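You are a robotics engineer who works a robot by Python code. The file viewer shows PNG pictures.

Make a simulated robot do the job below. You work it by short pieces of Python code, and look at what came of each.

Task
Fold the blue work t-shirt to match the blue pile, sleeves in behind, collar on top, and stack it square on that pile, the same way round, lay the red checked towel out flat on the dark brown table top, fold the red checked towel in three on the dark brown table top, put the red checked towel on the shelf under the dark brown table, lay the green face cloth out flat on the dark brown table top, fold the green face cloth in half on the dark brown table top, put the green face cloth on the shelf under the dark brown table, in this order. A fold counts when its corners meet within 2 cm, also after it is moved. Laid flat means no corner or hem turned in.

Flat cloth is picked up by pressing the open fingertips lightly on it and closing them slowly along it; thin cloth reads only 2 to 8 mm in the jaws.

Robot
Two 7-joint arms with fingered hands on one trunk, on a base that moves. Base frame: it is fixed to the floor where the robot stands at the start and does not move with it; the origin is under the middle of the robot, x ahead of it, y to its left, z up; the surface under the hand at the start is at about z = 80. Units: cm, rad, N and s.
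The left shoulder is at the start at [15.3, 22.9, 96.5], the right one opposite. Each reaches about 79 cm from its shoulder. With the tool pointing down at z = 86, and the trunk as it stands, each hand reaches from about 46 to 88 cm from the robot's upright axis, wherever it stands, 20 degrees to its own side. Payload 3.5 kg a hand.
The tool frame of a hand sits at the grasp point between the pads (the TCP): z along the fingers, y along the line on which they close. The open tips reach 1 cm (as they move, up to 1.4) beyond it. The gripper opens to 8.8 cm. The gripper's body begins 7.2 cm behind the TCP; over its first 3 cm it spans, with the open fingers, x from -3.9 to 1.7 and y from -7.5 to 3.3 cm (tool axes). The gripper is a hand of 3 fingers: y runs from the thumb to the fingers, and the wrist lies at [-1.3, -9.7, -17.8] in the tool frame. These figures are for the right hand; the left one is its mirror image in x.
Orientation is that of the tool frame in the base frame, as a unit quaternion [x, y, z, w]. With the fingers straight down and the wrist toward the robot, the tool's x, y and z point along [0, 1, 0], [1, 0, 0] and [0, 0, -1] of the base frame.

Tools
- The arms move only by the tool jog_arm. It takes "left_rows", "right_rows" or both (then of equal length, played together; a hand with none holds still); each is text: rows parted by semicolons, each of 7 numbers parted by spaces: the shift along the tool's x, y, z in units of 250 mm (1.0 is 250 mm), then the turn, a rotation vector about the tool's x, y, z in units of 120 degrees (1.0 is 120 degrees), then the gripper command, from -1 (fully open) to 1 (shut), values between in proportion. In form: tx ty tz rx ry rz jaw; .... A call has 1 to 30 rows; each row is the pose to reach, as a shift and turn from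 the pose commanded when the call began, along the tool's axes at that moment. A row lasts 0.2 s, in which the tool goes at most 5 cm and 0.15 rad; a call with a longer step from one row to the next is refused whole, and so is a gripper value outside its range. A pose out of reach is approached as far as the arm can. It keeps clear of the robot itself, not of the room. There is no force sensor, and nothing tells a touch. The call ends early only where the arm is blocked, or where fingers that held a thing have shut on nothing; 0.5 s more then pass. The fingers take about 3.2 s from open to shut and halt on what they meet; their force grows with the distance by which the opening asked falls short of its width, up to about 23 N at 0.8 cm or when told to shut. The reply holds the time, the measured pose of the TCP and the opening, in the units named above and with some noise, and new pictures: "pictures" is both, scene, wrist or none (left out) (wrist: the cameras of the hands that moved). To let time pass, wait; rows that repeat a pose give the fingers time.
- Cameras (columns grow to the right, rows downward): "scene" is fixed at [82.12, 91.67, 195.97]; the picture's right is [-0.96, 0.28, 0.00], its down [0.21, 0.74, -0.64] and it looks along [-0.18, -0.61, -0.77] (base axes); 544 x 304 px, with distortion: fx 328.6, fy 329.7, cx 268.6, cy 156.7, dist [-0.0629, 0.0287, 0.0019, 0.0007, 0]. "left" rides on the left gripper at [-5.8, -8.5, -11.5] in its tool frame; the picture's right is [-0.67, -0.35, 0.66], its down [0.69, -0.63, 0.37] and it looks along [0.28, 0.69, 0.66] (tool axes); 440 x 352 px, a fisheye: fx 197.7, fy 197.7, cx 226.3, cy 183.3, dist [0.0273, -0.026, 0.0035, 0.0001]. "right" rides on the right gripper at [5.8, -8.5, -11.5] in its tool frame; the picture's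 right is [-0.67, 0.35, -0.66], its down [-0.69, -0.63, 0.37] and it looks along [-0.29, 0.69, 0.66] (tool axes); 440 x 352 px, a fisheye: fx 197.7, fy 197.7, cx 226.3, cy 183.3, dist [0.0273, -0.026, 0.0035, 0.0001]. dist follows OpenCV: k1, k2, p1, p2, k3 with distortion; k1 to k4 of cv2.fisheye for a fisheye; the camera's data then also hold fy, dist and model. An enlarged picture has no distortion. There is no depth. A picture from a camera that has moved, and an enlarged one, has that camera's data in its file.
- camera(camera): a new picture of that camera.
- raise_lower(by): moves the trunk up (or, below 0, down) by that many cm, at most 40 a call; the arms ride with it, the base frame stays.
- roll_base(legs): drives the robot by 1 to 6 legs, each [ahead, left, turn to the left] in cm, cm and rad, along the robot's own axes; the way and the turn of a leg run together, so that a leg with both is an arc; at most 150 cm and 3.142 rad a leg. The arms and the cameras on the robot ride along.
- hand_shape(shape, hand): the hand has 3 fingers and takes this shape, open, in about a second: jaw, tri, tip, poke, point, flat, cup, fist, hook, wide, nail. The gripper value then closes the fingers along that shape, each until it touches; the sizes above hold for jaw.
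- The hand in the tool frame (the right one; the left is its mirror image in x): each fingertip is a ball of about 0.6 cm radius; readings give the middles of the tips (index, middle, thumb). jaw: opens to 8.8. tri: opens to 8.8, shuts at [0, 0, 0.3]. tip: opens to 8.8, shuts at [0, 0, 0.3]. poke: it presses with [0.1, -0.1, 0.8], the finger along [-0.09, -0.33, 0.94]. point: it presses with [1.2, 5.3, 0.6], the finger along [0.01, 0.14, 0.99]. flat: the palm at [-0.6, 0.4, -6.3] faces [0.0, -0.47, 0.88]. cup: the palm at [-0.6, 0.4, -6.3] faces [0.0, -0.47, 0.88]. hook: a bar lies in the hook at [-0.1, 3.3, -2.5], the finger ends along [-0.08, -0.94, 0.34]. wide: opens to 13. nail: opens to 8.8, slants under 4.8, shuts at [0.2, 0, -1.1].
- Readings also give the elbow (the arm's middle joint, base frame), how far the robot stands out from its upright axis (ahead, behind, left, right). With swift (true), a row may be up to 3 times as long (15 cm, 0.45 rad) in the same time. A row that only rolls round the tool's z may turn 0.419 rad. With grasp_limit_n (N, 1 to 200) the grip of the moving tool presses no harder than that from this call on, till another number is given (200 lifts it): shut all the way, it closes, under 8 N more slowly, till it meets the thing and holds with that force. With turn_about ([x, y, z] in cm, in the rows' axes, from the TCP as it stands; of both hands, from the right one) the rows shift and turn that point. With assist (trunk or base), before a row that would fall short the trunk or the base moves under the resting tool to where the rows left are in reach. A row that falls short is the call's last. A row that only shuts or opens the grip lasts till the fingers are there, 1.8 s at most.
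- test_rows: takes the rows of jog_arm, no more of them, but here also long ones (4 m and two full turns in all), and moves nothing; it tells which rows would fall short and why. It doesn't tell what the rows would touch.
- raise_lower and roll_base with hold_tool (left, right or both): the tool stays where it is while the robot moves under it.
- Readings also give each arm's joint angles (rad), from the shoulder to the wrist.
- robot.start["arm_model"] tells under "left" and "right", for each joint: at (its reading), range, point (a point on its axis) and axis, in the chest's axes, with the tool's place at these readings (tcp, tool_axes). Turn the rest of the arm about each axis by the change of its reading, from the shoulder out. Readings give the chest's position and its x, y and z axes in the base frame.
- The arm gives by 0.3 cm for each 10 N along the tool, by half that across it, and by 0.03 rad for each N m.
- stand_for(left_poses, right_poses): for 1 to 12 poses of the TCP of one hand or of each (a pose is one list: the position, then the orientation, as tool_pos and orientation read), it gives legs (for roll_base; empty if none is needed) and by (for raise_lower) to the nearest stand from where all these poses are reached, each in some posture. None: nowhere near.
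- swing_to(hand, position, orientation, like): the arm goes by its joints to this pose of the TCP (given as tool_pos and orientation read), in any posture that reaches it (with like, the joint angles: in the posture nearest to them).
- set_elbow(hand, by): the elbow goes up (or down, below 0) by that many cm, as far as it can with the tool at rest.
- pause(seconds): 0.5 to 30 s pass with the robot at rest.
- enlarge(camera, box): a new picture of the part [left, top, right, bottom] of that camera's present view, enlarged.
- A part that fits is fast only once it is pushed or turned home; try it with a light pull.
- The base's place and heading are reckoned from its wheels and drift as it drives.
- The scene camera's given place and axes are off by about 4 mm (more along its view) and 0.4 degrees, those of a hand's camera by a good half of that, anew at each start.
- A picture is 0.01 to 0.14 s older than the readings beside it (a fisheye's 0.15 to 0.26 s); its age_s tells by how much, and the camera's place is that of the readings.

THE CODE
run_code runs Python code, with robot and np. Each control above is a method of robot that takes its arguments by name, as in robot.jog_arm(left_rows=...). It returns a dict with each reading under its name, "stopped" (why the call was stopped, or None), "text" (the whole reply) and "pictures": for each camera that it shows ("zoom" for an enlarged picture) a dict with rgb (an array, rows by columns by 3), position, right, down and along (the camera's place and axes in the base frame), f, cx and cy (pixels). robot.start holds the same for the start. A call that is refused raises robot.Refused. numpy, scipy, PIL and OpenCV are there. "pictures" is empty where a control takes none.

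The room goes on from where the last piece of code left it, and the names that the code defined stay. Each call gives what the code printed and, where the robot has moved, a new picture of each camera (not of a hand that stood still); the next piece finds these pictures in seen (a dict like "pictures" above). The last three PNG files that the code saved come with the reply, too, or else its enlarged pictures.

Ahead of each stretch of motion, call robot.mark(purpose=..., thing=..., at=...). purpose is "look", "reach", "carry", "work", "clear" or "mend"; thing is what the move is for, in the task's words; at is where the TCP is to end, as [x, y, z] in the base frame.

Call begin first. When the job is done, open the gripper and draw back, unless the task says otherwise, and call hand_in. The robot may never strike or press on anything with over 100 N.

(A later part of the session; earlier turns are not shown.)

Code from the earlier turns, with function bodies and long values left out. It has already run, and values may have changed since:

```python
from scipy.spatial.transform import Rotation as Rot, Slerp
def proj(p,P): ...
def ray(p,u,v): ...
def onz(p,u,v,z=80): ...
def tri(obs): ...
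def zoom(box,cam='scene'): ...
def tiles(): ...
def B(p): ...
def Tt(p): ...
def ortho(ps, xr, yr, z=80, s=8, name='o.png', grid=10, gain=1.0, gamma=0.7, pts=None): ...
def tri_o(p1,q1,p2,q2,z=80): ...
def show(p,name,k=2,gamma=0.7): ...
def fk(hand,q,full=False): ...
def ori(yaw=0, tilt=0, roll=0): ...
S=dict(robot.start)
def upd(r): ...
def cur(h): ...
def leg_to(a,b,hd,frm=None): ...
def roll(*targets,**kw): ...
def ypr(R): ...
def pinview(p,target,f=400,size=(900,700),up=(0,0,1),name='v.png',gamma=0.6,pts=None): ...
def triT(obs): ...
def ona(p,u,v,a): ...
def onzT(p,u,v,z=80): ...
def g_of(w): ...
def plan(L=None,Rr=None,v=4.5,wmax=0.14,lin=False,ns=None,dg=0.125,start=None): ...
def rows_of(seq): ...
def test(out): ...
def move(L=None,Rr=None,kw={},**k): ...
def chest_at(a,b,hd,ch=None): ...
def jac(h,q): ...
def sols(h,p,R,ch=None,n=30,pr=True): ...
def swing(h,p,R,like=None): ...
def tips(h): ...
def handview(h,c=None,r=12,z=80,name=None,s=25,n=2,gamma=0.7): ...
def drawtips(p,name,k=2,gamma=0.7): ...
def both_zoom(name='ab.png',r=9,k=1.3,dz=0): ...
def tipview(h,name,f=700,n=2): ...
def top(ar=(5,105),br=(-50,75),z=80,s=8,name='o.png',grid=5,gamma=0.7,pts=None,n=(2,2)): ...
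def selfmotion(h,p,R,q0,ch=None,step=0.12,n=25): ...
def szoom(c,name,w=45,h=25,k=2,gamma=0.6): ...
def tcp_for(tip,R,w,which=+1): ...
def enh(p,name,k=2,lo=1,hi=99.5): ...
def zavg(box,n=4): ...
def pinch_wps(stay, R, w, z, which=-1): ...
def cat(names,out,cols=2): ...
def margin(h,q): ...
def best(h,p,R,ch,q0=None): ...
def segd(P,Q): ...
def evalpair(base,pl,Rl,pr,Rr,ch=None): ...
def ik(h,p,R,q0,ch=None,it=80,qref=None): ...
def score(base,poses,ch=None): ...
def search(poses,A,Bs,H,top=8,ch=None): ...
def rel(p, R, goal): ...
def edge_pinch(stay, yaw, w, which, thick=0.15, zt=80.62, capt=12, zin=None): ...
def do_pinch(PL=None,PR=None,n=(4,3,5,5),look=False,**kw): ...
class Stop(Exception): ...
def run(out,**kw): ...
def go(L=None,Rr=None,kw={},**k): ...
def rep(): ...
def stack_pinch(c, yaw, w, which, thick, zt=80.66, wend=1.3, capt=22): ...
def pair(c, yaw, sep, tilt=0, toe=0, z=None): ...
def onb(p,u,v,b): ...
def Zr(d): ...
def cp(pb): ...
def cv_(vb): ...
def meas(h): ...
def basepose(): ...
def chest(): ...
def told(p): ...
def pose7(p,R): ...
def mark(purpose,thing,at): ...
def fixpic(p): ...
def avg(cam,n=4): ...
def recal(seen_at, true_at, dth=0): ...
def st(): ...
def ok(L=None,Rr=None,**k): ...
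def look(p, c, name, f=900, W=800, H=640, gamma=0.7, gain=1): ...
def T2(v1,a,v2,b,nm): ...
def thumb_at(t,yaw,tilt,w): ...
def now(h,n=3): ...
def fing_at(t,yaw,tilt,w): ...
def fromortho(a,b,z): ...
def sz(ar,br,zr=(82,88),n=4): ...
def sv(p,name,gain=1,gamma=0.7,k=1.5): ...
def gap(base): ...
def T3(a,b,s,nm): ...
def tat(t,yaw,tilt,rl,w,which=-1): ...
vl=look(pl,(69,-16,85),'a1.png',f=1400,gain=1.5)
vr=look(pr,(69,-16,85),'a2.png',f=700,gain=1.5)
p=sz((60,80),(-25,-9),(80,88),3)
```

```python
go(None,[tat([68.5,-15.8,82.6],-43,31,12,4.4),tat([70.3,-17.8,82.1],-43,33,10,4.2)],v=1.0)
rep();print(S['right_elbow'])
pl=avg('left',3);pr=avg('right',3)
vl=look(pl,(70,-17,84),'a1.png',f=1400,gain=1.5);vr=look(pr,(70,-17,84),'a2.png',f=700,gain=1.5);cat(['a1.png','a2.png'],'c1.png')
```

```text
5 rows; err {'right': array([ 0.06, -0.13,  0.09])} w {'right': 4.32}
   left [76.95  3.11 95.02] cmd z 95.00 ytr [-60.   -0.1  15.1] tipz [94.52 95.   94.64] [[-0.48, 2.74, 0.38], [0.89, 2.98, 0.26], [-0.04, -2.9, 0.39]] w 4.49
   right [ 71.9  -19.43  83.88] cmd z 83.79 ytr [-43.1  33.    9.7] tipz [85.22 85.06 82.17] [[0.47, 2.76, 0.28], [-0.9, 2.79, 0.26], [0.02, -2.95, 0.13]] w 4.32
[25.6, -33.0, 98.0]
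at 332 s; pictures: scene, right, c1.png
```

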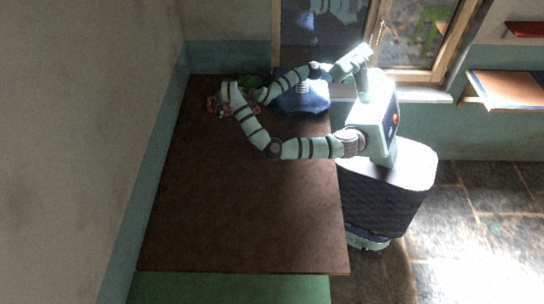

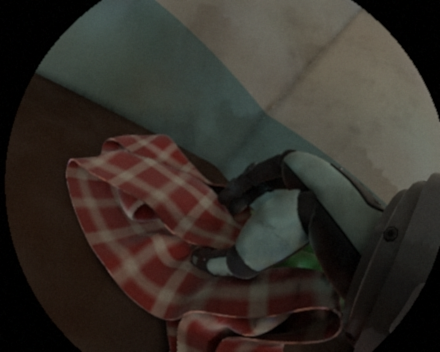

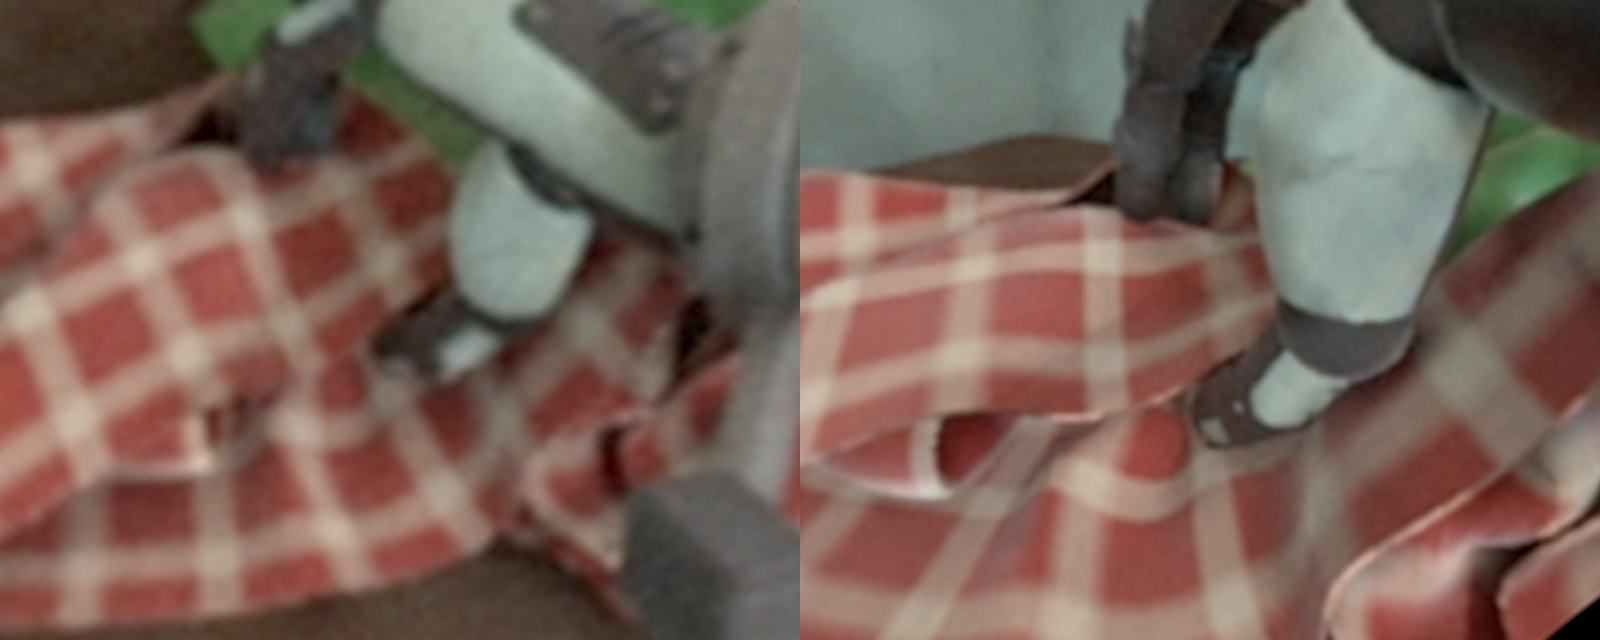

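```python
go(None,[tat([71.1,-18.6,82.2],-43,33,10,2.4),tat([71.3,-18.8,82.9],-43,28,10,0.0)],ns=[4,5],lin=True,kw=dict(grasp_limit_n=10))
rep()
go(None,[tat([70.0,-18.0,87.5],-35,18,8,0.0)],v=1.8)
rep()
pl=avg('left',2);pr=avg('right',2)
vl=look(pl,(70,-17,85),'a1.png',f=1100,gain=1.5);vr=look(pr,(70,-17,86),'a2.png',f=600,gain=1.5);cat(['a1.png','a2.png'],'c1.png')
```

```text
9 rows; err {'right': array([ 0.06, -0.09,  0.05])} w {'right': 0.0}
   left [76.96  3.11 95.01] cmd z 95.00 ytr [-60.   -0.1  15.1] tipz [94.51 94.99 94.63] [[-0.48, 2.74, 0.38], [0.89, 2.98, 0.26], [-0.04, -2.9, 0.39]] w 4.49
   right [ 71.65 -19.21  83.46] cmd z 83.41 ytr [-43.2  28.    9.8] tipz [83.36 83.04 82.67] [[0.49, 0.12, 0.26], [-0.95, 0.21, 0.43], [0.0, -1.02, 0.36]] w 0.0
3 rows; err {'right': array([ 0.03, -0.01,  0.04])} w {'right': 0.0}
   left [76.96  3.1  94.98] cmd z 95.00 ytr [-60.   -0.1  15.1] tipz [94.48 94.96 94.6 ] [[-0.48, 2.74, 0.38], [0.89, 2.98, 0.26], [-0.04, -2.9, 0.39]] w 4.49
   right [ 70.43 -18.33  87.97] cmd z 87.93 ytr [-34.8  18.2   8.1] tipz [87.78 87.54 87.37] [[0.28, 0.19, 0.3], [-0.79, 0.05, 0.36], [-0.02, -0.87, 0.35]] w 0.0
at 335 s; pictures: scene, right, c1.png
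```

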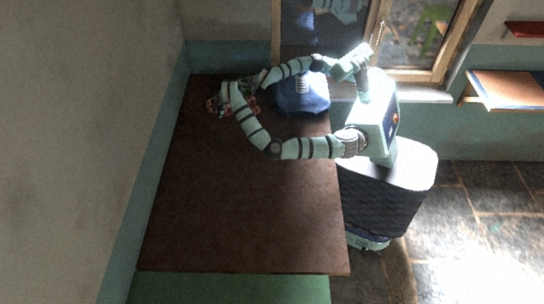

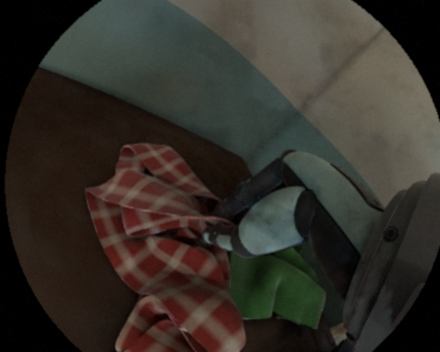

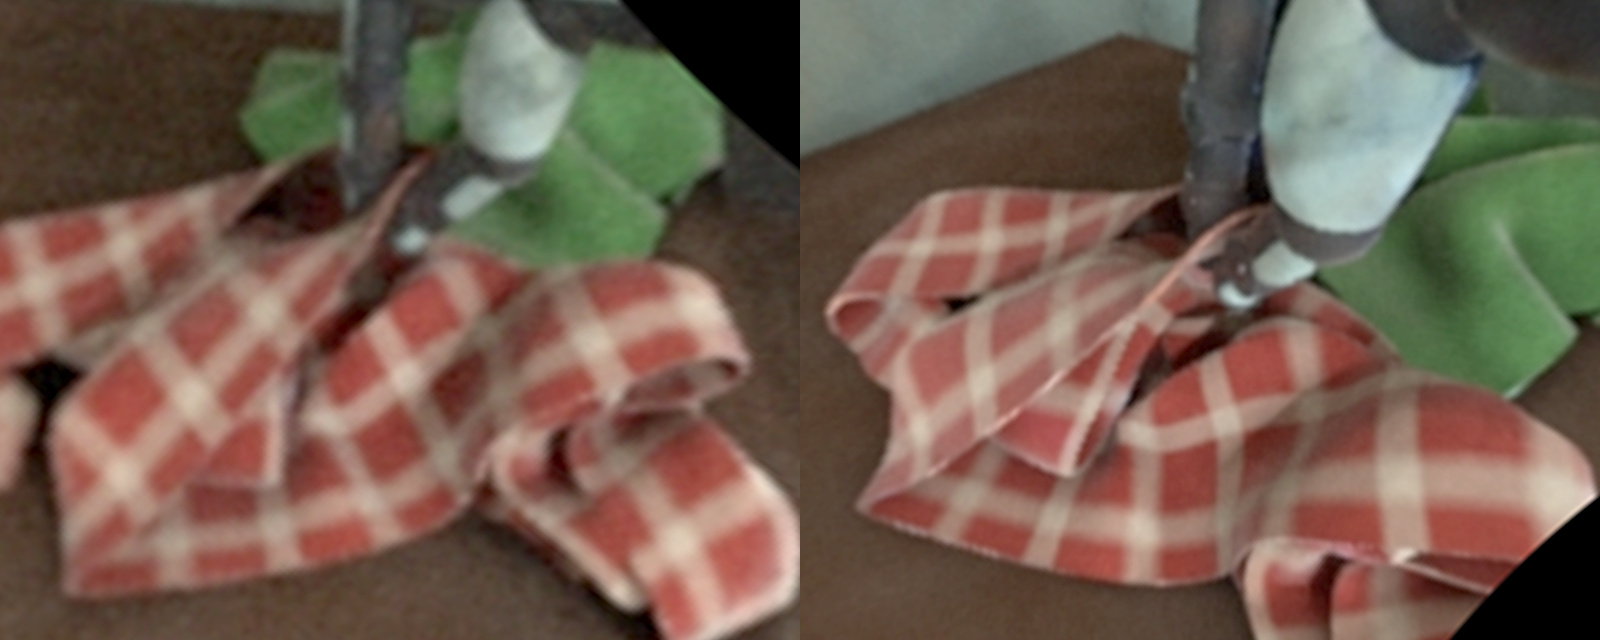

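```python
mark('reach','red checked towel',(82,-13,81))
go([((79.5,-8,89),ori(-72,0,22),3.4)],[((67,-21.5,91.5),ori(5,5,0),None)],v=3)
rep()
pl=avg('left',3);pr=avg('right',3)
vl=look(pl,(80,-13,81),'a1.png',f=600,gain=1.5);vr=look(pr,(78,-14,82),'a2.png',f=900,gain=1.5);cat(['a1.png','a2.png'],'c1.png')
ortho(pl,(68,92),(-26,-2),z=80.4,s=30,name='t.png',grid=2,gain=1.5,pts=tips('left'))
```

```text
6 rows; err {'left': array([-0.  ,  0.05,  0.02]), 'right': array([ 0.02, -0.02,  0.11])} w {'left': 3.37, 'right': 0.0}
   left [79.5  -7.95 89.02] cmd z 89.00 ytr [-71.9   0.   22. ] tipz [88.5  89.1  88.66] [[-0.48, 2.27, 0.37], [0.89, 2.28, 0.27], [-0.03, -2.37, 0.37]] w 3.37
   right [ 67.02 -21.52  91.61] cmd z 91.50 ytr [ 5.   5.1 -0.1] tipz [91.33 91.26 91.23] [[0.28, 0.19, 0.3], [-0.79, 0.05, 0.36], [-0.15, -0.81, 0.31]] w 0.0
at 337 s; pictures: scene, right, left, c1.png, t.png
```

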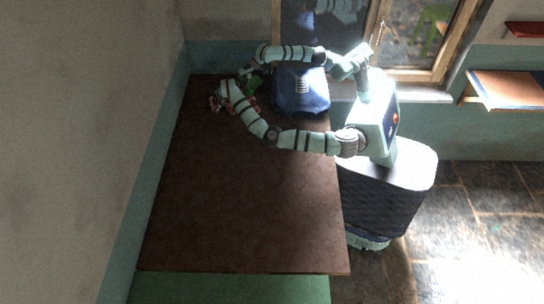

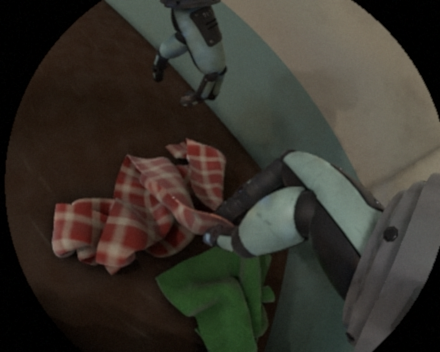

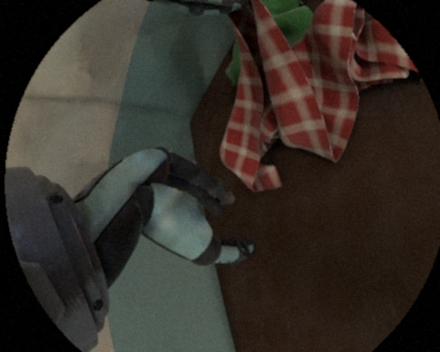

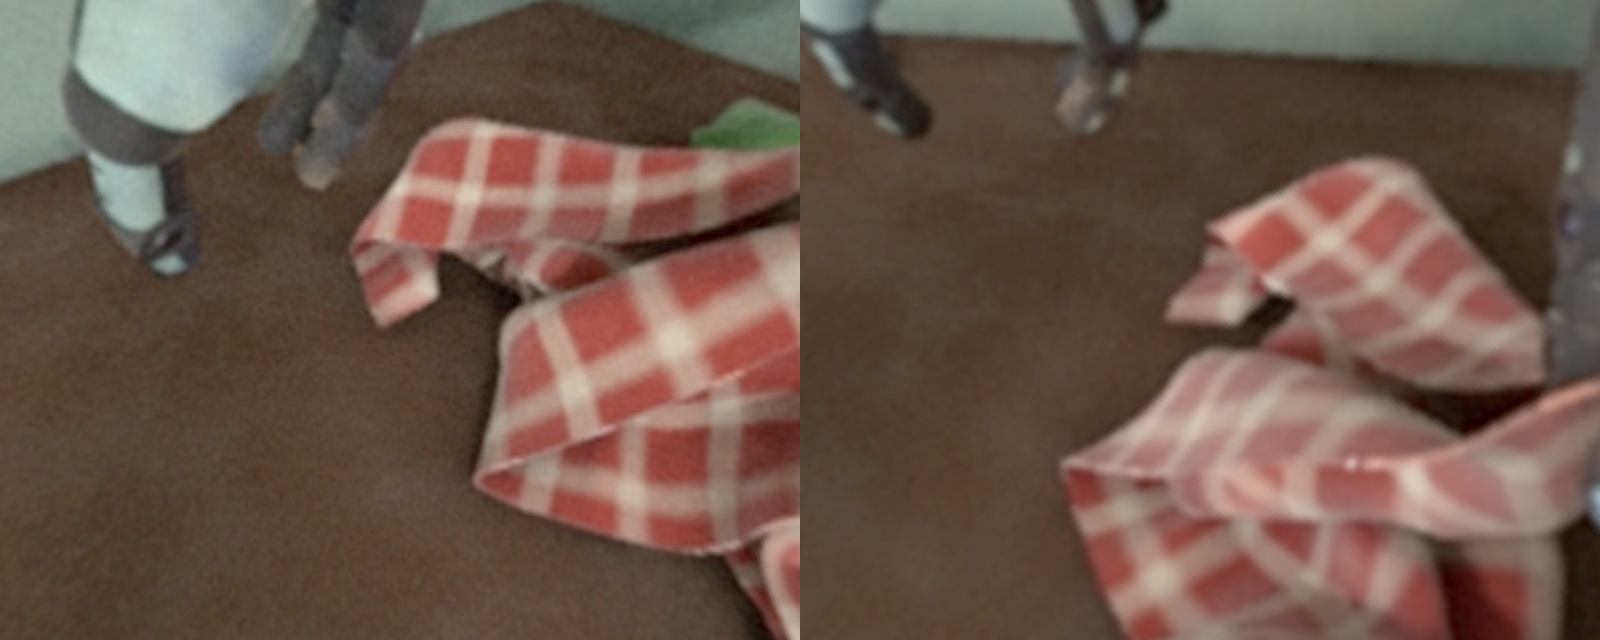

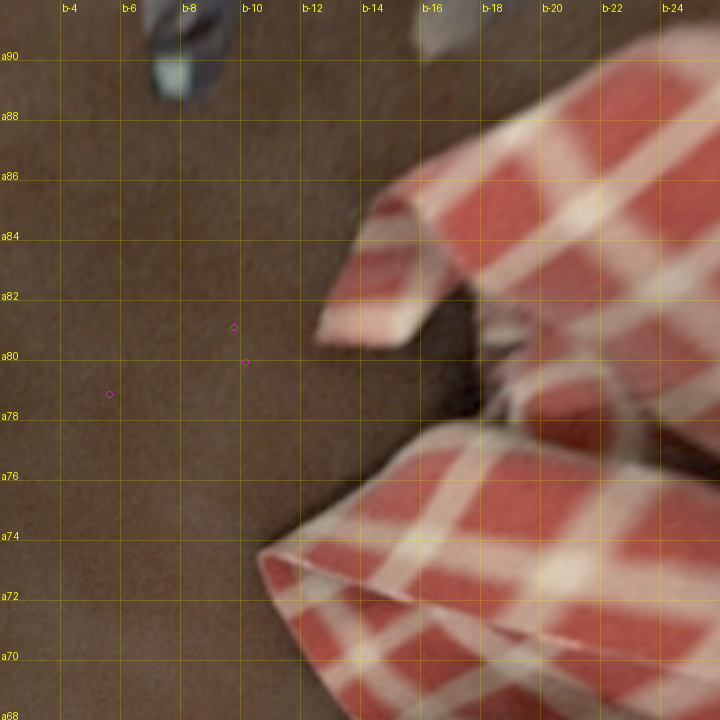

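```python
T3((382,325),(1168-5,320-8),None,'A');T3((437,298),(1237-5,325-8),None,'A2');T3((352,245),(1210-5,232-8),None,'fold');T3((440,250),(1272-5,290-8),None,'band edge')
T3((468,192),(1328-5,240-8),None,'band x')
pl=avg('left',8);look(pl,(82,-15,81),'a1.png',f=1500,gain=1.8);pr=avg('right',8);look(pr,(82,-15,81),'a2.png',f=2200,gain=1.8);cat(['a1.png','a2.png'],'c1.png')
```

```text
A (array([ 80.4, -12.5,  80.4]), [0.29, 0.29]) 
A2 (array([ 80. , -15. ,  80.7]), [0.22, 0.22]) 
fold (array([ 83.7, -13.6,  81.8]), [0.22, 0.22]) 
band edge (array([ 81. , -16.1,  81.7]), [0.38, 0.38]) 
band x (array([ 81.5, -17.8,  83.6]), [0.28, 0.28])
at 337 s; pictures: c1.png
```

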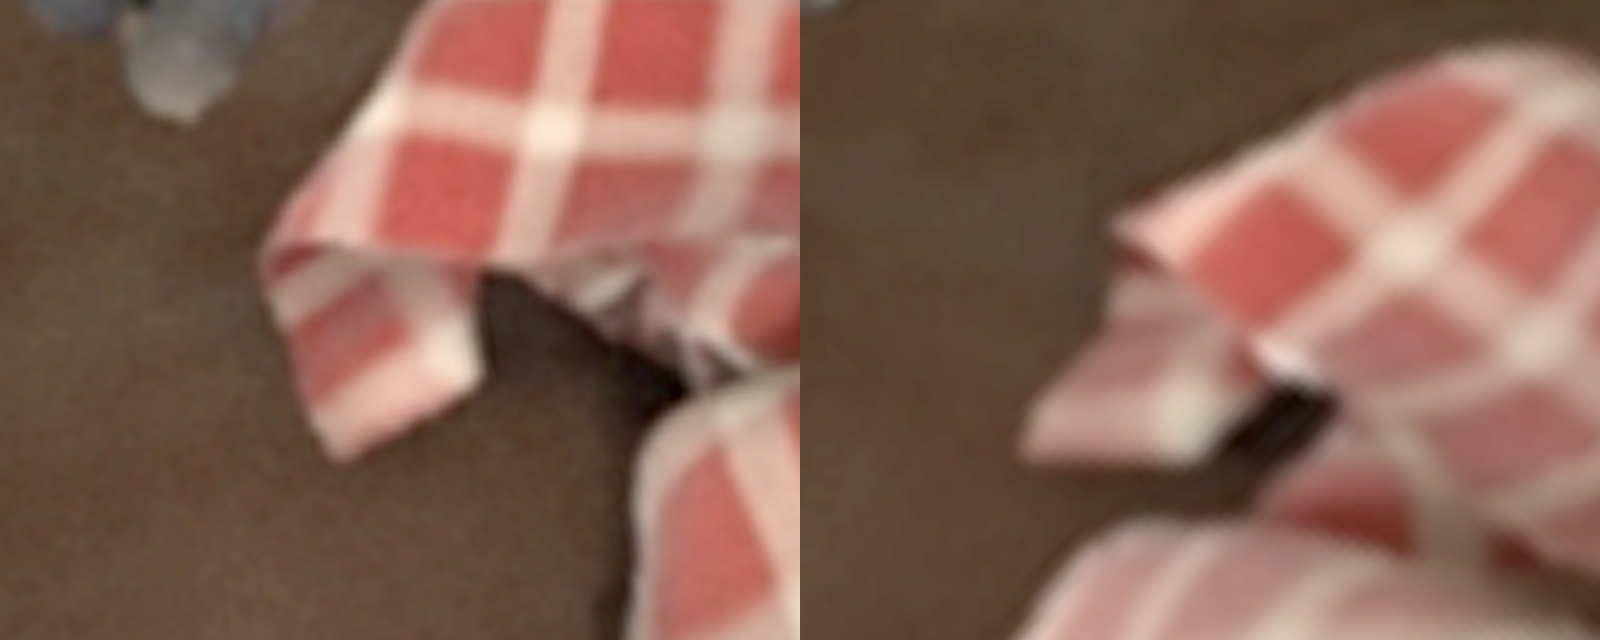

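```python
def idx_at(h,t,yaw,tilt,rl,w):
    # pose that puts the index fingertip at t
    R=ori(yaw,tilt,rl);x=0.5 if h=='right' else -0.5
    return (np.array(t,float)-R@np.array([x,w/2+0.62,0.3]),R,w)
for yaw,tilt,rl in [(-20,0,8),(-20,3,15),(-25,0,15)]:
    W=[idx_at('left',[81.5,-13.8,84.5],yaw,tilt,rl,3.0),idx_at('left',[82,-14.1,80.7],yaw,tilt,rl,3.0),idx_at('left',[82,-14.1,80.7],yaw,tilt,rl,0)]
    print(yaw,tilt,rl,ok(W),best('left',W[-1][0],W[-1][1],chest())[0].round(2))
```

```text
left hand would fall short: row 10, 11, 12, 13, 14 (row 10: the arm is stretched; short by 0.5 cm and 0.0 rad; the last pose is in reach with the trunk moved by -5.0 cm; with assist the robot looks for a place from which the rows are in reach)
-20 0 8 False [ 2.    0.47 -1.25  0.36  1.47 -1.27  0.81]
left hand would fall short: row 10, 11, 12, 13 (row 10: the arm is stretched; short by 0.3 cm and 0.0 rad; the last pose is in reach with the trunk moved by -5.0 cm; with assist the robot looks for a place from which the rows are in reach)
-20 3 15 False [ 2.02  0.42 -1.32  0.33  1.39 -1.26  0.84]
left hand would fall short: row 9, 10, 11, 12, 13 (row 9: the arm is stretched; short by 0.5 cm and 0.0 rad; the last pose is in reach with the trunk moved by -5.0 cm; with assist the robot looks for a place from which the rows are in reach)
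-25 0 15 False [ 2.01  0.45 -1.27  0.35  1.43 -1.27  0.71]
at 337 s; pictures: scene
```

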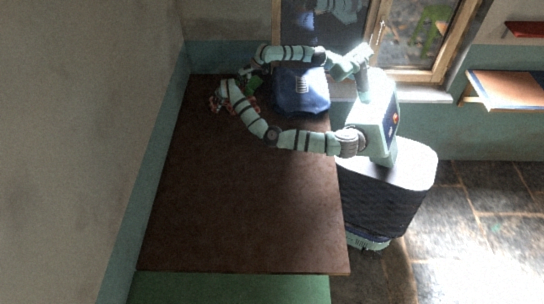

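```python
r=upd(robot.raise_lower(by=-4,hold_tool='both'));print(r['stopped'],S['chest position'],S['chest axes'],S['trunk travel left (down, up)'])
rep()
W=[idx_at('left',[81.2,-13.3,84.8],-32,0,12,3.0),idx_at('left',[81.9,-13.8,82.2],-20,0,8,3.0)]
go(W,v=2.5)
rep();print(S['left_elbow'],S['right_elbow'])
pl=avg('left',4);pr=avg('right',4)
vl=look(pl,(81,-14,81),'a1.png',f=900,gain=1.8);vr=look(pr,(81,-14,81),'a2.png',f=1600,gain=1.8);cat(['a1.png','a2.png'],'c1.png')
ortho(pl,(72,90),(-23,-5),z=80.4,s=40,name='t.png',grid=1,gain=1.5,pts=tips('left'))
```

```text
None [10.24, -0.97, 90.4] [[0.6659, -0.5662, -0.4858], [0.6474, 0.7621, -0.0008], [0.3707, -0.314, 0.8741]] [-1.3, 44.1]
   left [79.42 -7.86 89.13] cmd z 89.00 ytr [-71.9   0.   22. ] tipz [88.61 89.21 88.77] [[-0.48, 2.27, 0.37], [0.89, 2.28, 0.27], [-0.03, -2.37, 0.37]] w 3.37
   right [ 66.99 -21.52  91.7 ] cmd z 91.50 ytr [ 4.8  5.3 -0.3] tipz [91.42 91.35 91.32] [[0.28, 0.19, 0.3], [-0.79, 0.05, 0.36], [-0.15, -0.81, 0.31]] w 0.0
7 rows; err {'left': array([ 0.06, -0.01,  0.09])} w {'left': 3.03}
   left [ 80.12 -12.65  82.66] cmd z 82.57 ytr [-20.    0.2   8.3] tipz [82.15 82.53 82.38] [[-0.58, 2.11, 0.44], [0.99, 2.09, 0.28], [0.07, -2.24, 0.29]] w 3.03
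   right [ 67.02 -21.6   91.57] cmd z 91.50 ytr [ 4.8  5.1 -0.1] tipz [91.29 91.22 91.19] [[0.28, 0.19, 0.3], [-0.79, 0.05, 0.36], [-0.15, -0.81, 0.31]] w 0.0
[54.4, -4.5, 92.2] [22.1, -40.5, 99.7]
at 340 s; pictures: scene, left, c1.png, t.png
```

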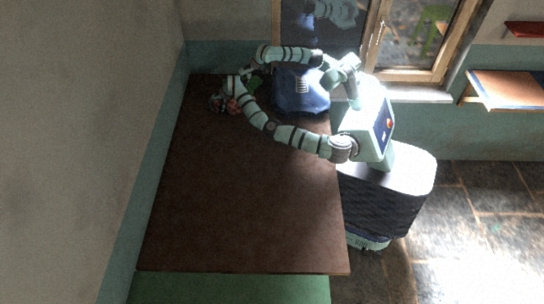

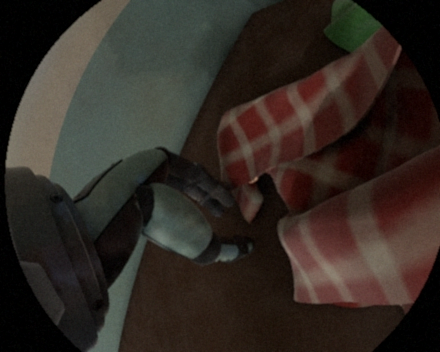

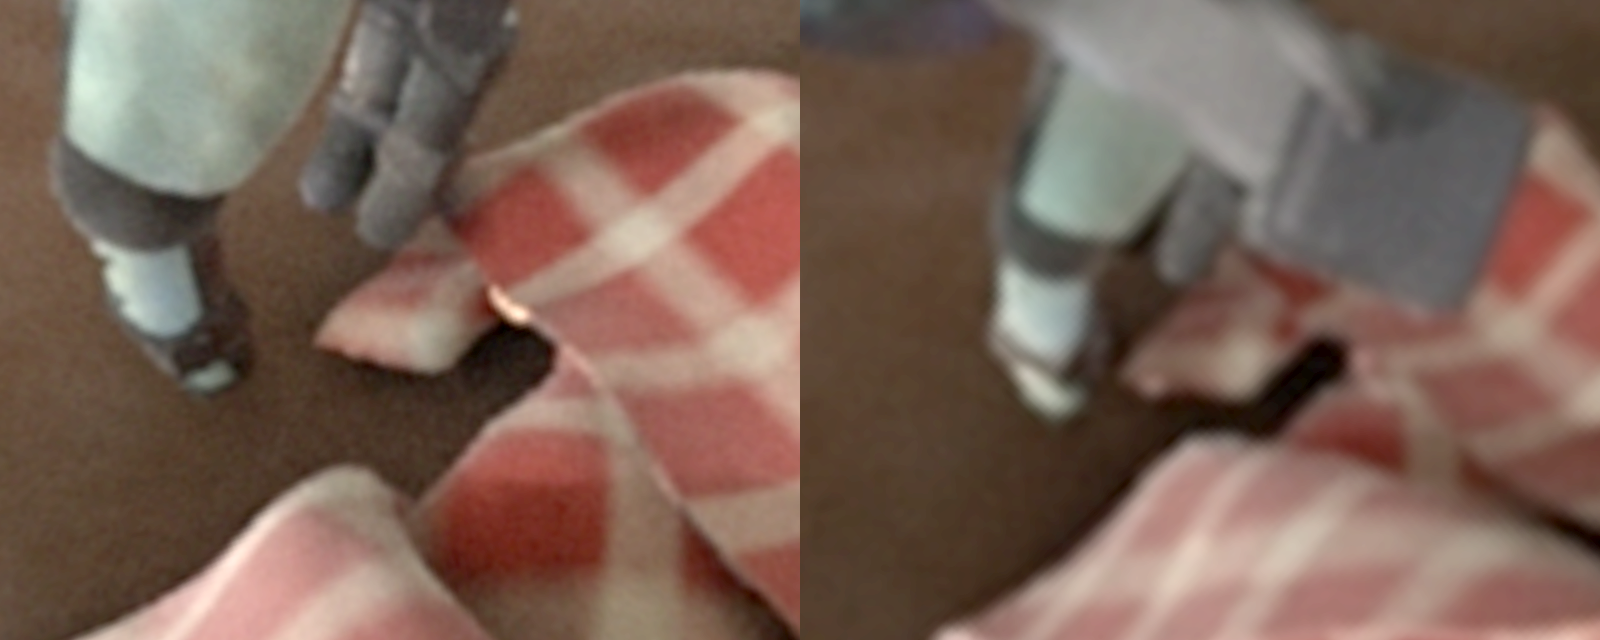

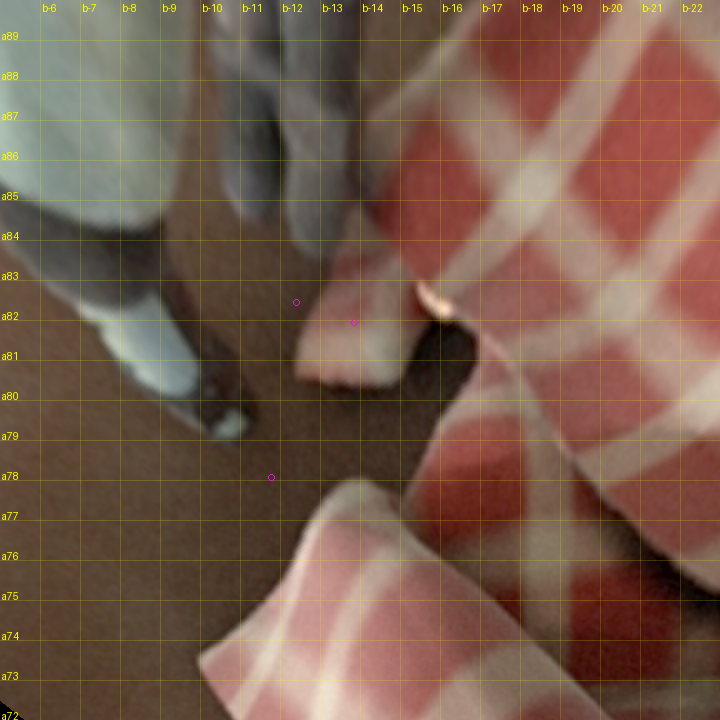

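```python
I0=[82.1,-14.15]
go([idx_at('left',[*I0,80.65],-20,1.5,4,3.0),idx_at('left',[*I0,80.65],-20,2,4,1.4),idx_at('left',[*I0,80.7],-20,4,4,0)],ns=[3,4,4],lin=True,kw=dict(grasp_limit_n=10))
rep()
go([((80.5,-11.5,84.5),ori(-30,3,4),None)],v=1.6)
rep()
pl=avg('left',2);pr=avg('right',2)
vl=look(pl,(81,-13,83),'a1.png',f=800,gain=1.8);vr=look(pr,(81,-13,83),'a2.png',f=1400,gain=1.8);cat(['a1.png','a2.png'],'c1.png')
```

```text
11 rows; err {'left': array([ 0.05, -0.06,  0.14])} w {'left': 0.0}
   left [ 81.71 -13.55  81.13] cmd z 80.99 ytr [-20.2   3.9   4.2] tipz [80.74 80.99 80.88] [[-0.54, 0.49, 0.39], [0.93, 0.66, 0.25], [0.0, -0.43, 0.22]] w 0.0
   right [ 67.01 -21.61  91.55] cmd z 91.50 ytr [ 4.8  5.1 -0.1] tipz [91.27 91.2  91.17] [[0.28, 0.19, 0.3], [-0.79, 0.05, 0.36], [-0.15, -0.81, 0.31]] w 0.0
3 rows; err {'left': array([-0.02,  0.12, -0.03])} w {'left': 0.0}
   left [ 80.48 -11.38  84.47] cmd z 84.50 ytr [-30.1   3.1   3.9] tipz [84.1  84.23 84.08] [[-0.57, 0.45, 0.36], [0.92, 0.19, 0.31], [0.07, -0.37, 0.38]] w 0.0
   right [ 67.04 -21.6   91.54] cmd z 91.50 ytr [ 4.8  5.1 -0.1] tipz [91.26 91.19 91.16] [[0.28, 0.19, 0.3], [-0.79, 0.05, 0.36], [-0.15, -0.81, 0.31]] w 0.0
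at 345 s; pictures: scene, left, c1.png
```

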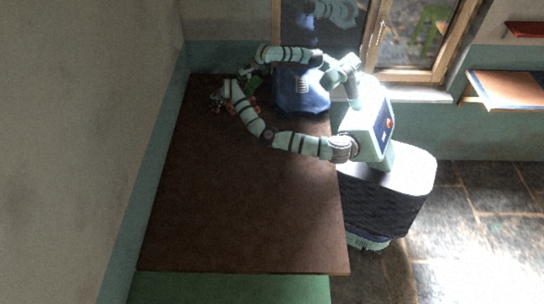

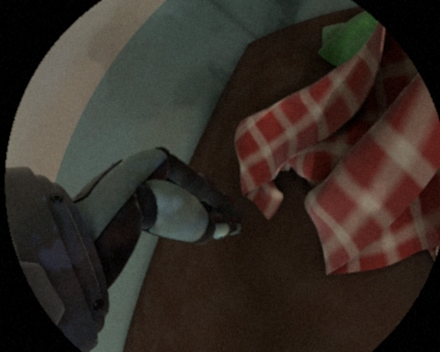

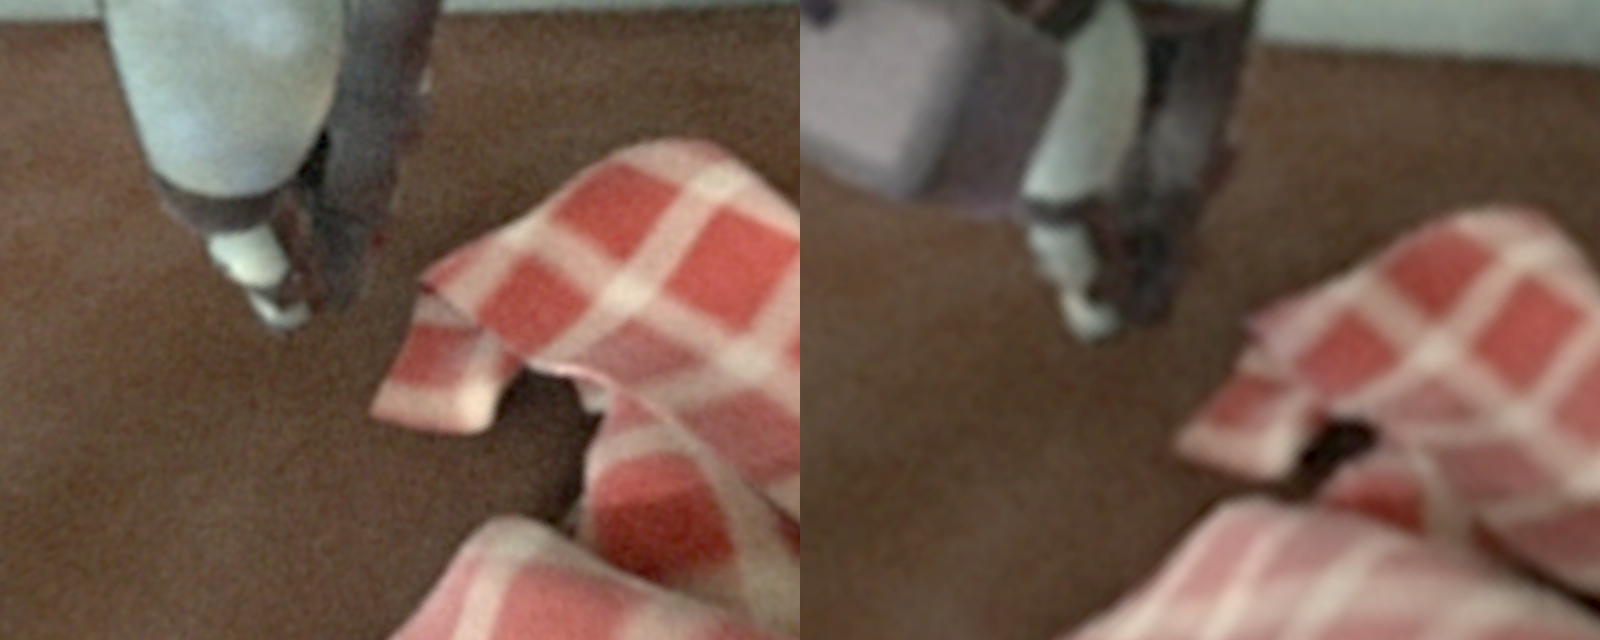

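```python
mark('mend','red checked towel',(82,-14,81))
pl=avg('left',3)
ortho(pl,(72,90),(-23,-5),z=80.4,s=40,name='t.png',grid=1,gain=1.5,pts=tips('left'))
```

```text
at 345 s; pictures: t.png
```

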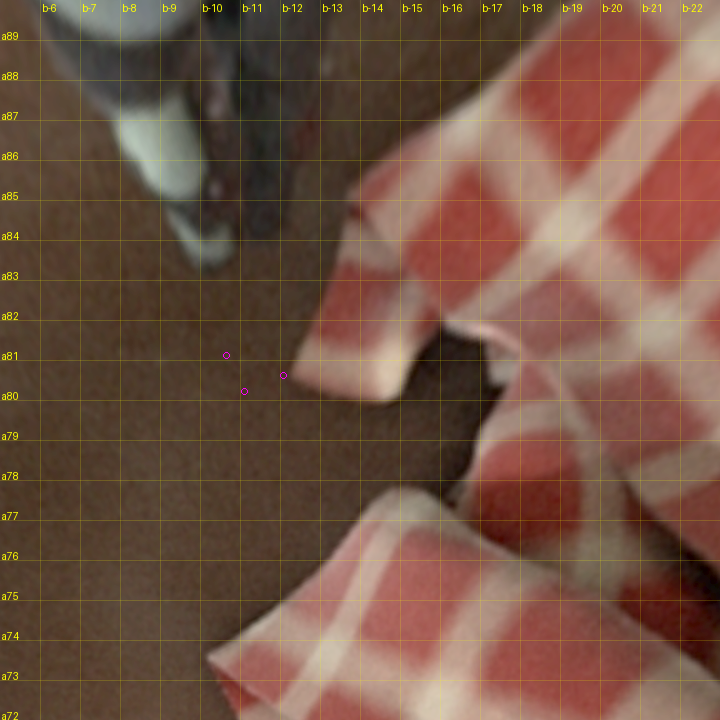

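```python
T0_=[81.1,-13.5]
go([tat([79.8,-12.7,82.0],-30,12,0,0.6),tat([*T0_,80.9],-30,12,0,0.6),tat([*T0_,80.55],-30,12,0,0.6),tat([*T0_,80.55],-30,9,0,2.2),tat([*T0_,80.55],-30,6,0,4.0)],ns=[2,2,1,3,4],lin=True)
rep()
pl=avg('left',3);pr=avg('right',3)
vl=look(pl,(83,-14,81),'a1.png',f=800,gain=1.8);vr=look(pr,(83,-14,81),'a2.png',f=1400,gain=1.8);cat(['a1.png','a2.png'],'c1.png')
```

```text
12 rows; err {'left': array([-0.05, -0.01,  0.3 ])} w {'left': 4.76}
   left [ 83.28 -14.8   81.37] cmd z 81.07 ytr [-30.2   6.    0. ] tipz [81.32 81.33 80.87] [[-0.4, 2.88, 0.35], [0.94, 2.56, 0.31], [-0.07, -3.24, 0.16]] w 4.76
   right [ 66.98 -21.62  91.56] cmd z 91.50 ytr [ 4.8  5.1 -0.1] tipz [91.28 91.21 91.18] [[0.28, 0.19, 0.3], [-0.79, 0.05, 0.36], [-0.15, -0.81, 0.31]] w 0.0
at 351 s; pictures: scene, left, c1.png
```

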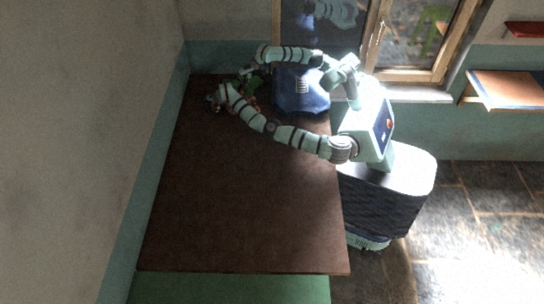

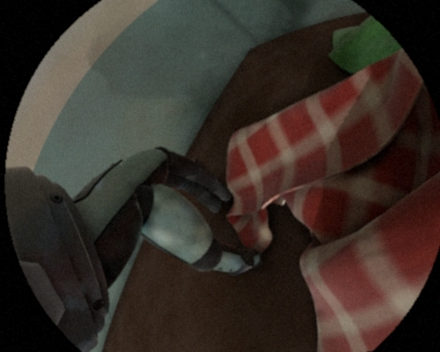

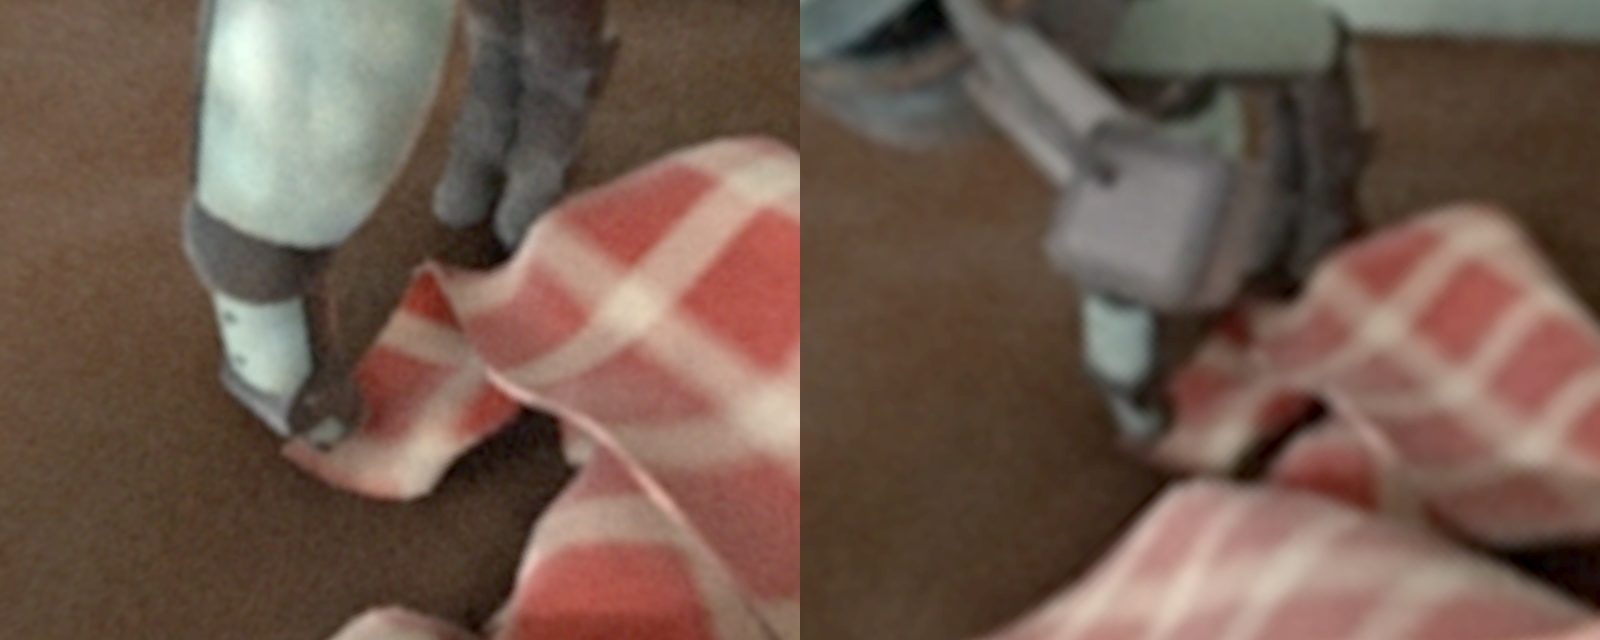

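```python
go([tat([*T0_,80.65],-27,-0.5,0,4.0),tat([*T0_,80.7],-25,-1,0,2.0),tat([*T0_,80.75],-25,0,0,0)],ns=[2,5,5],lin=True,kw=dict(grasp_limit_n=10))
rep()
go([((80.3,-11,85),ori(-35,0,0),None)],v=1.8)
rep()
pl=avg('left',2);pr=avg('right',2)
vl=look(pl,(81,-13,83),'a1.png',f=800,gain=1.8);vr=look(pr,(81,-13,83),'a2.png',f=1400,gain=1.8);cat(['a1.png','a2.png'],'c1.png')
```

```text
12 left hand would fall short: row 2, 3, 4, 5 (row 2: the arm is stretched; short by 0.2 cm and 0.07 rad; another posture of the arm reaches the last pose; with assist the robot looks for a place from which the rows are in reach)
left fingertips at the last pose, as now bent (base frame): [[79.0, -37.2, 80.6], [79.9, -36.1, 80.7], [75.2, -33.2, 80.7]]
Traceback (most recent call last):
  File "code157", line 1, in <module>
    go([tat([*T0_,80.65],-27,-0.5,0,4.0),tat([*T0_,80.7],-25,-1,0,2.0),tat([*T0_,80.75],-25,0,0,0)],ns=[2,5,5],lin=True,kw=dict(grasp_limit_n=10))
    ~~^^^^^^^^^^^^^^^^^^^^^^^^^^^^^^^^^^^^^^^^^^^^^^^^^^^^^^^^^^^^^^^^^^^^^^^^^^^^^^^^^^^^^^^^^^^^^^^^^^^^^^^^^^^^^^^^^^^^^^^^^^^^^^^^^^^^^^^^^^^^
  File "code45", line 22, in go
    if 'short' in r['text']: print(N,r['text']);raise Stop()
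                                                ^^^^^^^^^^^^
Stop
at 351 s; pictures: scene
```

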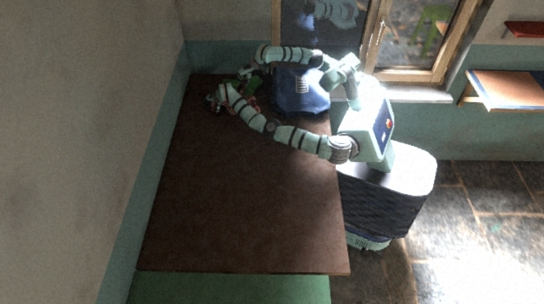

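```python
go([tat([*T0_,80.6],-28,3,0,3.0),tat([*T0_,80.65],-25,1,0,1.6),tat([*T0_,80.7],-25,0,0,0)],ns=[3,4,4],lin=True,kw=dict(grasp_limit_n=10))
rep()
go([((80.3,-11,85),ori(-35,0,0),None)],v=1.8)
rep()
pl=avg('left',2);pr=avg('right',2)
vl=look(pl,(81,-13,83),'a1.png',f=800,gain=1.8);vr=look(pr,(81,-13,83),'a2.png',f=1400,gain=1.8);cat(['a1.png','a2.png'],'c1.png')
```

```text
11 rows; err {'left': array([-0.04,  0.09,  0.06])} w {'left': 0.65}
   left [ 81.63 -13.67  81.01] cmd z 80.95 ytr [-25.2   0.3   0.1] tipz [80.69 80.92 80.88] [[-0.51, 0.61, 0.32], [0.92, 0.46, 0.09], [-0.03, -0.49, 0.13]] w 0.65
   right [ 67.02 -21.61  91.55] cmd z 91.50 ytr [ 4.8  5.1 -0.1] tipz [91.27 91.2  91.17] [[0.28, 0.19, 0.3], [-0.79, 0.05, 0.36], [-0.15, -0.81, 0.31]] w 0.0
3 rows; err {'left': array([-0.03,  0.09,  0.01])} w {'left': 0.65}
   left [ 80.27 -10.91  85.01] cmd z 85.00 ytr [-35.1   0.    0.1] tipz [84.69 84.92 84.88] [[-0.51, 0.61, 0.32], [0.92, 0.46, 0.09], [-0.03, -0.49, 0.13]] w 0.65
   right [ 67.03 -21.6   91.55] cmd z 91.50 ytr [ 4.8  5.1 -0.1] tipz [91.27 91.2  91.17] [[0.28, 0.19, 0.3], [-0.79, 0.05, 0.36], [-0.15, -0.81, 0.31]] w 0.0
at 356 s; pictures: scene, left, c1.png
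```

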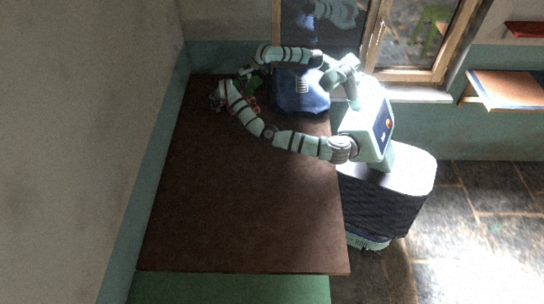

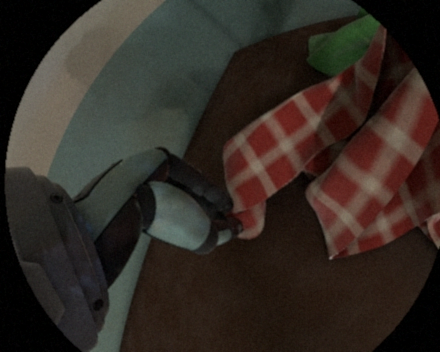

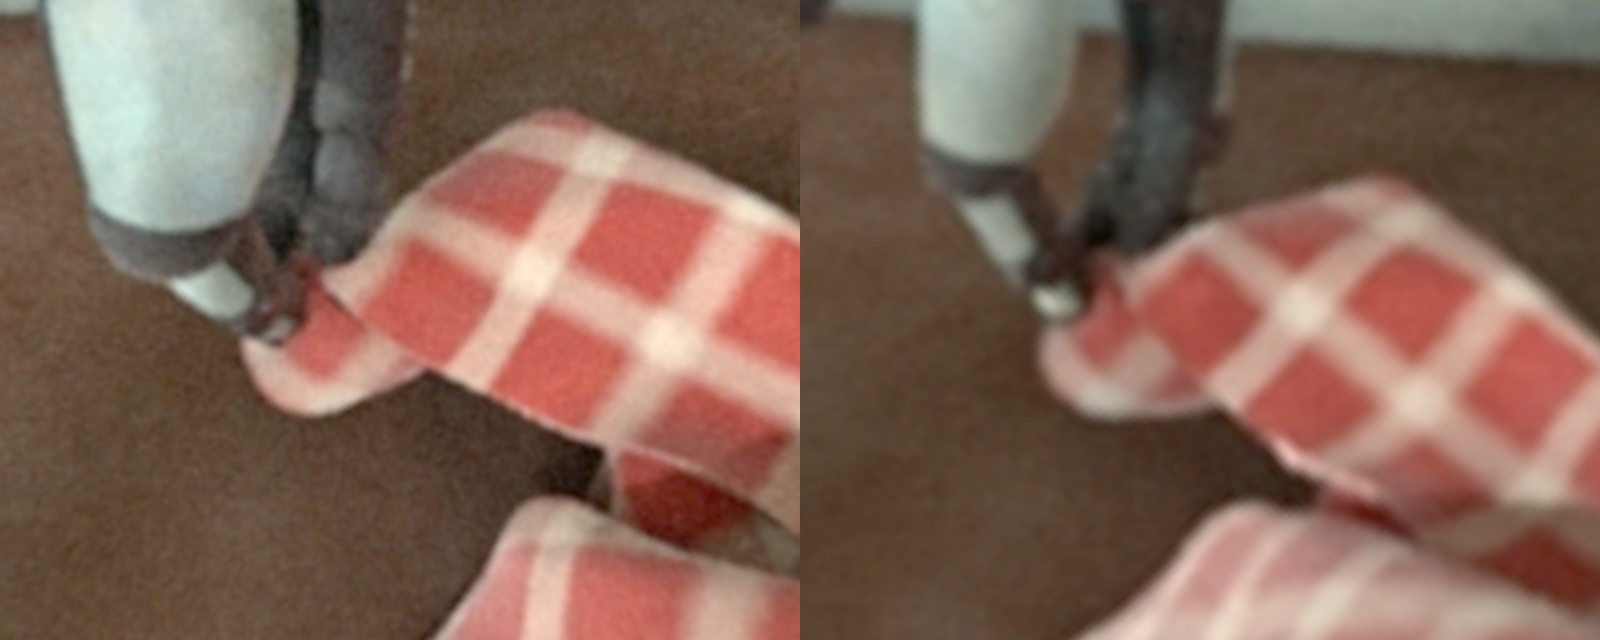

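```python
mark('work','red checked towel',(67,-9,103))
go([((77,-4,93),ori(-58,0,0),None),((72,1.2,103),ori(-85,0,0),None)],[((65,-20.5,97),ori(25,0,0),None),((62.6,-18.6,103),ori(45,0,0),None)],v=3)
rep()
pl=avg('left',2);pr=avg('right',2)
vl=look(pl,(66,-12,94),'a1.png',f=380,gain=1.6);vr=look(pr,(70,-6,94),'a2.png',f=380,gain=1.6);cat(['a1.png','a2.png'],'c1.png')
p=sz((52,90),(-29,5),(80,105),1);drawtips(p,'z.png',2,0.6)
```

```text
8 right hand would fall short: row 5, 6, 7, 8 (row 5: the arm is stretched; short by 0.5 cm and 0.017 rad; no clear posture reaches the last pose from here; it does with the base 10.0 cm ahead and 0.0 to the left; it does with the tool turned by [0.262, -0.454, 0.0] rad about the base axes; with assist the robot looks for a place from which the rows are in reach)
left fingertips at the last pose, as now bent (base frame): [[71.2, -18.7, 102.7], [72.6, -18.8, 102.9], [71.9, -17.7, 102.9]]
right fingertips at the last pose, as now bent (base frame): [[57.6, -34.6, 102.7], [58.1, -35.6, 102.6], [57.0, -35.5, 102.7]]
Traceback (most recent call last):
  File "code159", line 2, in <module>
    go([((77,-4,93),ori(-58,0,0),None),((72,1.2,103),ori(-85,0,0),None)],[((65,-20.5,97),ori(25,0,0),None),((62.6,-18.6,103),ori(45,0,0),None)],v=3)
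    ~~^^^^^^^^^^^^^^^^^^^^^^^^^^^^^^^^^^^^^^^^^^^^^^^^^^^^^^^^^^^^^^^^^^^^^^^^^^^^^^^^^^^^^^^^^^^^^^^^^^^^^^^^^^^^^^^^^^^^^^^^^^^^^^^^^^^^^^^^^^^^^^
  File "code45", line 22, in go
    if 'short' in r['text']: print(N,r['text']);raise Stop()
                                                ^^^^^^^^^^^^
Stop
at 356 s; pictures: scene
```

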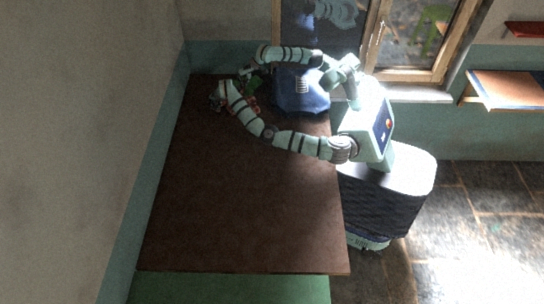

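```python
def lean(R,deg,hd):
    ax=np.array([np.sin(np.radians(hd)),-np.cos(np.radians(hd)),0])
    return Rot.from_rotvec(ax*np.radians(deg)).as_matrix()@R
print(lean(ori(0),20,0)[:,2])
L=[((77,-4,93),lean(ori(-58),12,-25),None),((72,1.0,103),lean(ori(-85),25,-25),None)];R_=[((65,-20.5,97),lean(ori(25),15,-25),None),((62.8,-19,103),lean(ori(42),28,-25),None)]
go(L,R_,v=3)
rep()
pl=avg('left',2);pr=avg('right',2)
vl=look(pl,(66,-12,94),'a1.png',f=380,gain=1.6);vr=look(pr,(70,-6,94),'a2.png',f=380,gain=1.6);cat(['a1.png','a2.png'],'c1.png')
p=sz((52,90),(-29,5),(80,105),1);drawtips(p,'z.png',2,0.6)
```

```text
[ 0.34202014  0.         -0.93969262]
8 rows; err {'left': array([-0.08,  0.06,  0.02]), 'right': array([ 0.02, -0.04,  0.04])} w {'left': 0.61, 'right': 0.0}
   left [ 71.92   1.06 103.02] cmd z 103.00 ytr [-87.1  12.4  21.9] tipz [102.73 103.37 102.79] [[-0.45, 0.72, 0.31], [0.92, 0.46, 0.09], [-0.03, -0.49, 0.13]] w 0.61
   right [ 62.82 -19.04 103.04] cmd z 103.00 ytr [ 44.4  10.6 -26.2] tipz [102.61 103.07 102.64] [[0.33, -0.02, 0.32], [-0.79, 0.05, 0.36], [-0.2, -0.94, 0.36]] w 0.0
at 359 s; pictures: scene, right, left, c1.png, z.png
```

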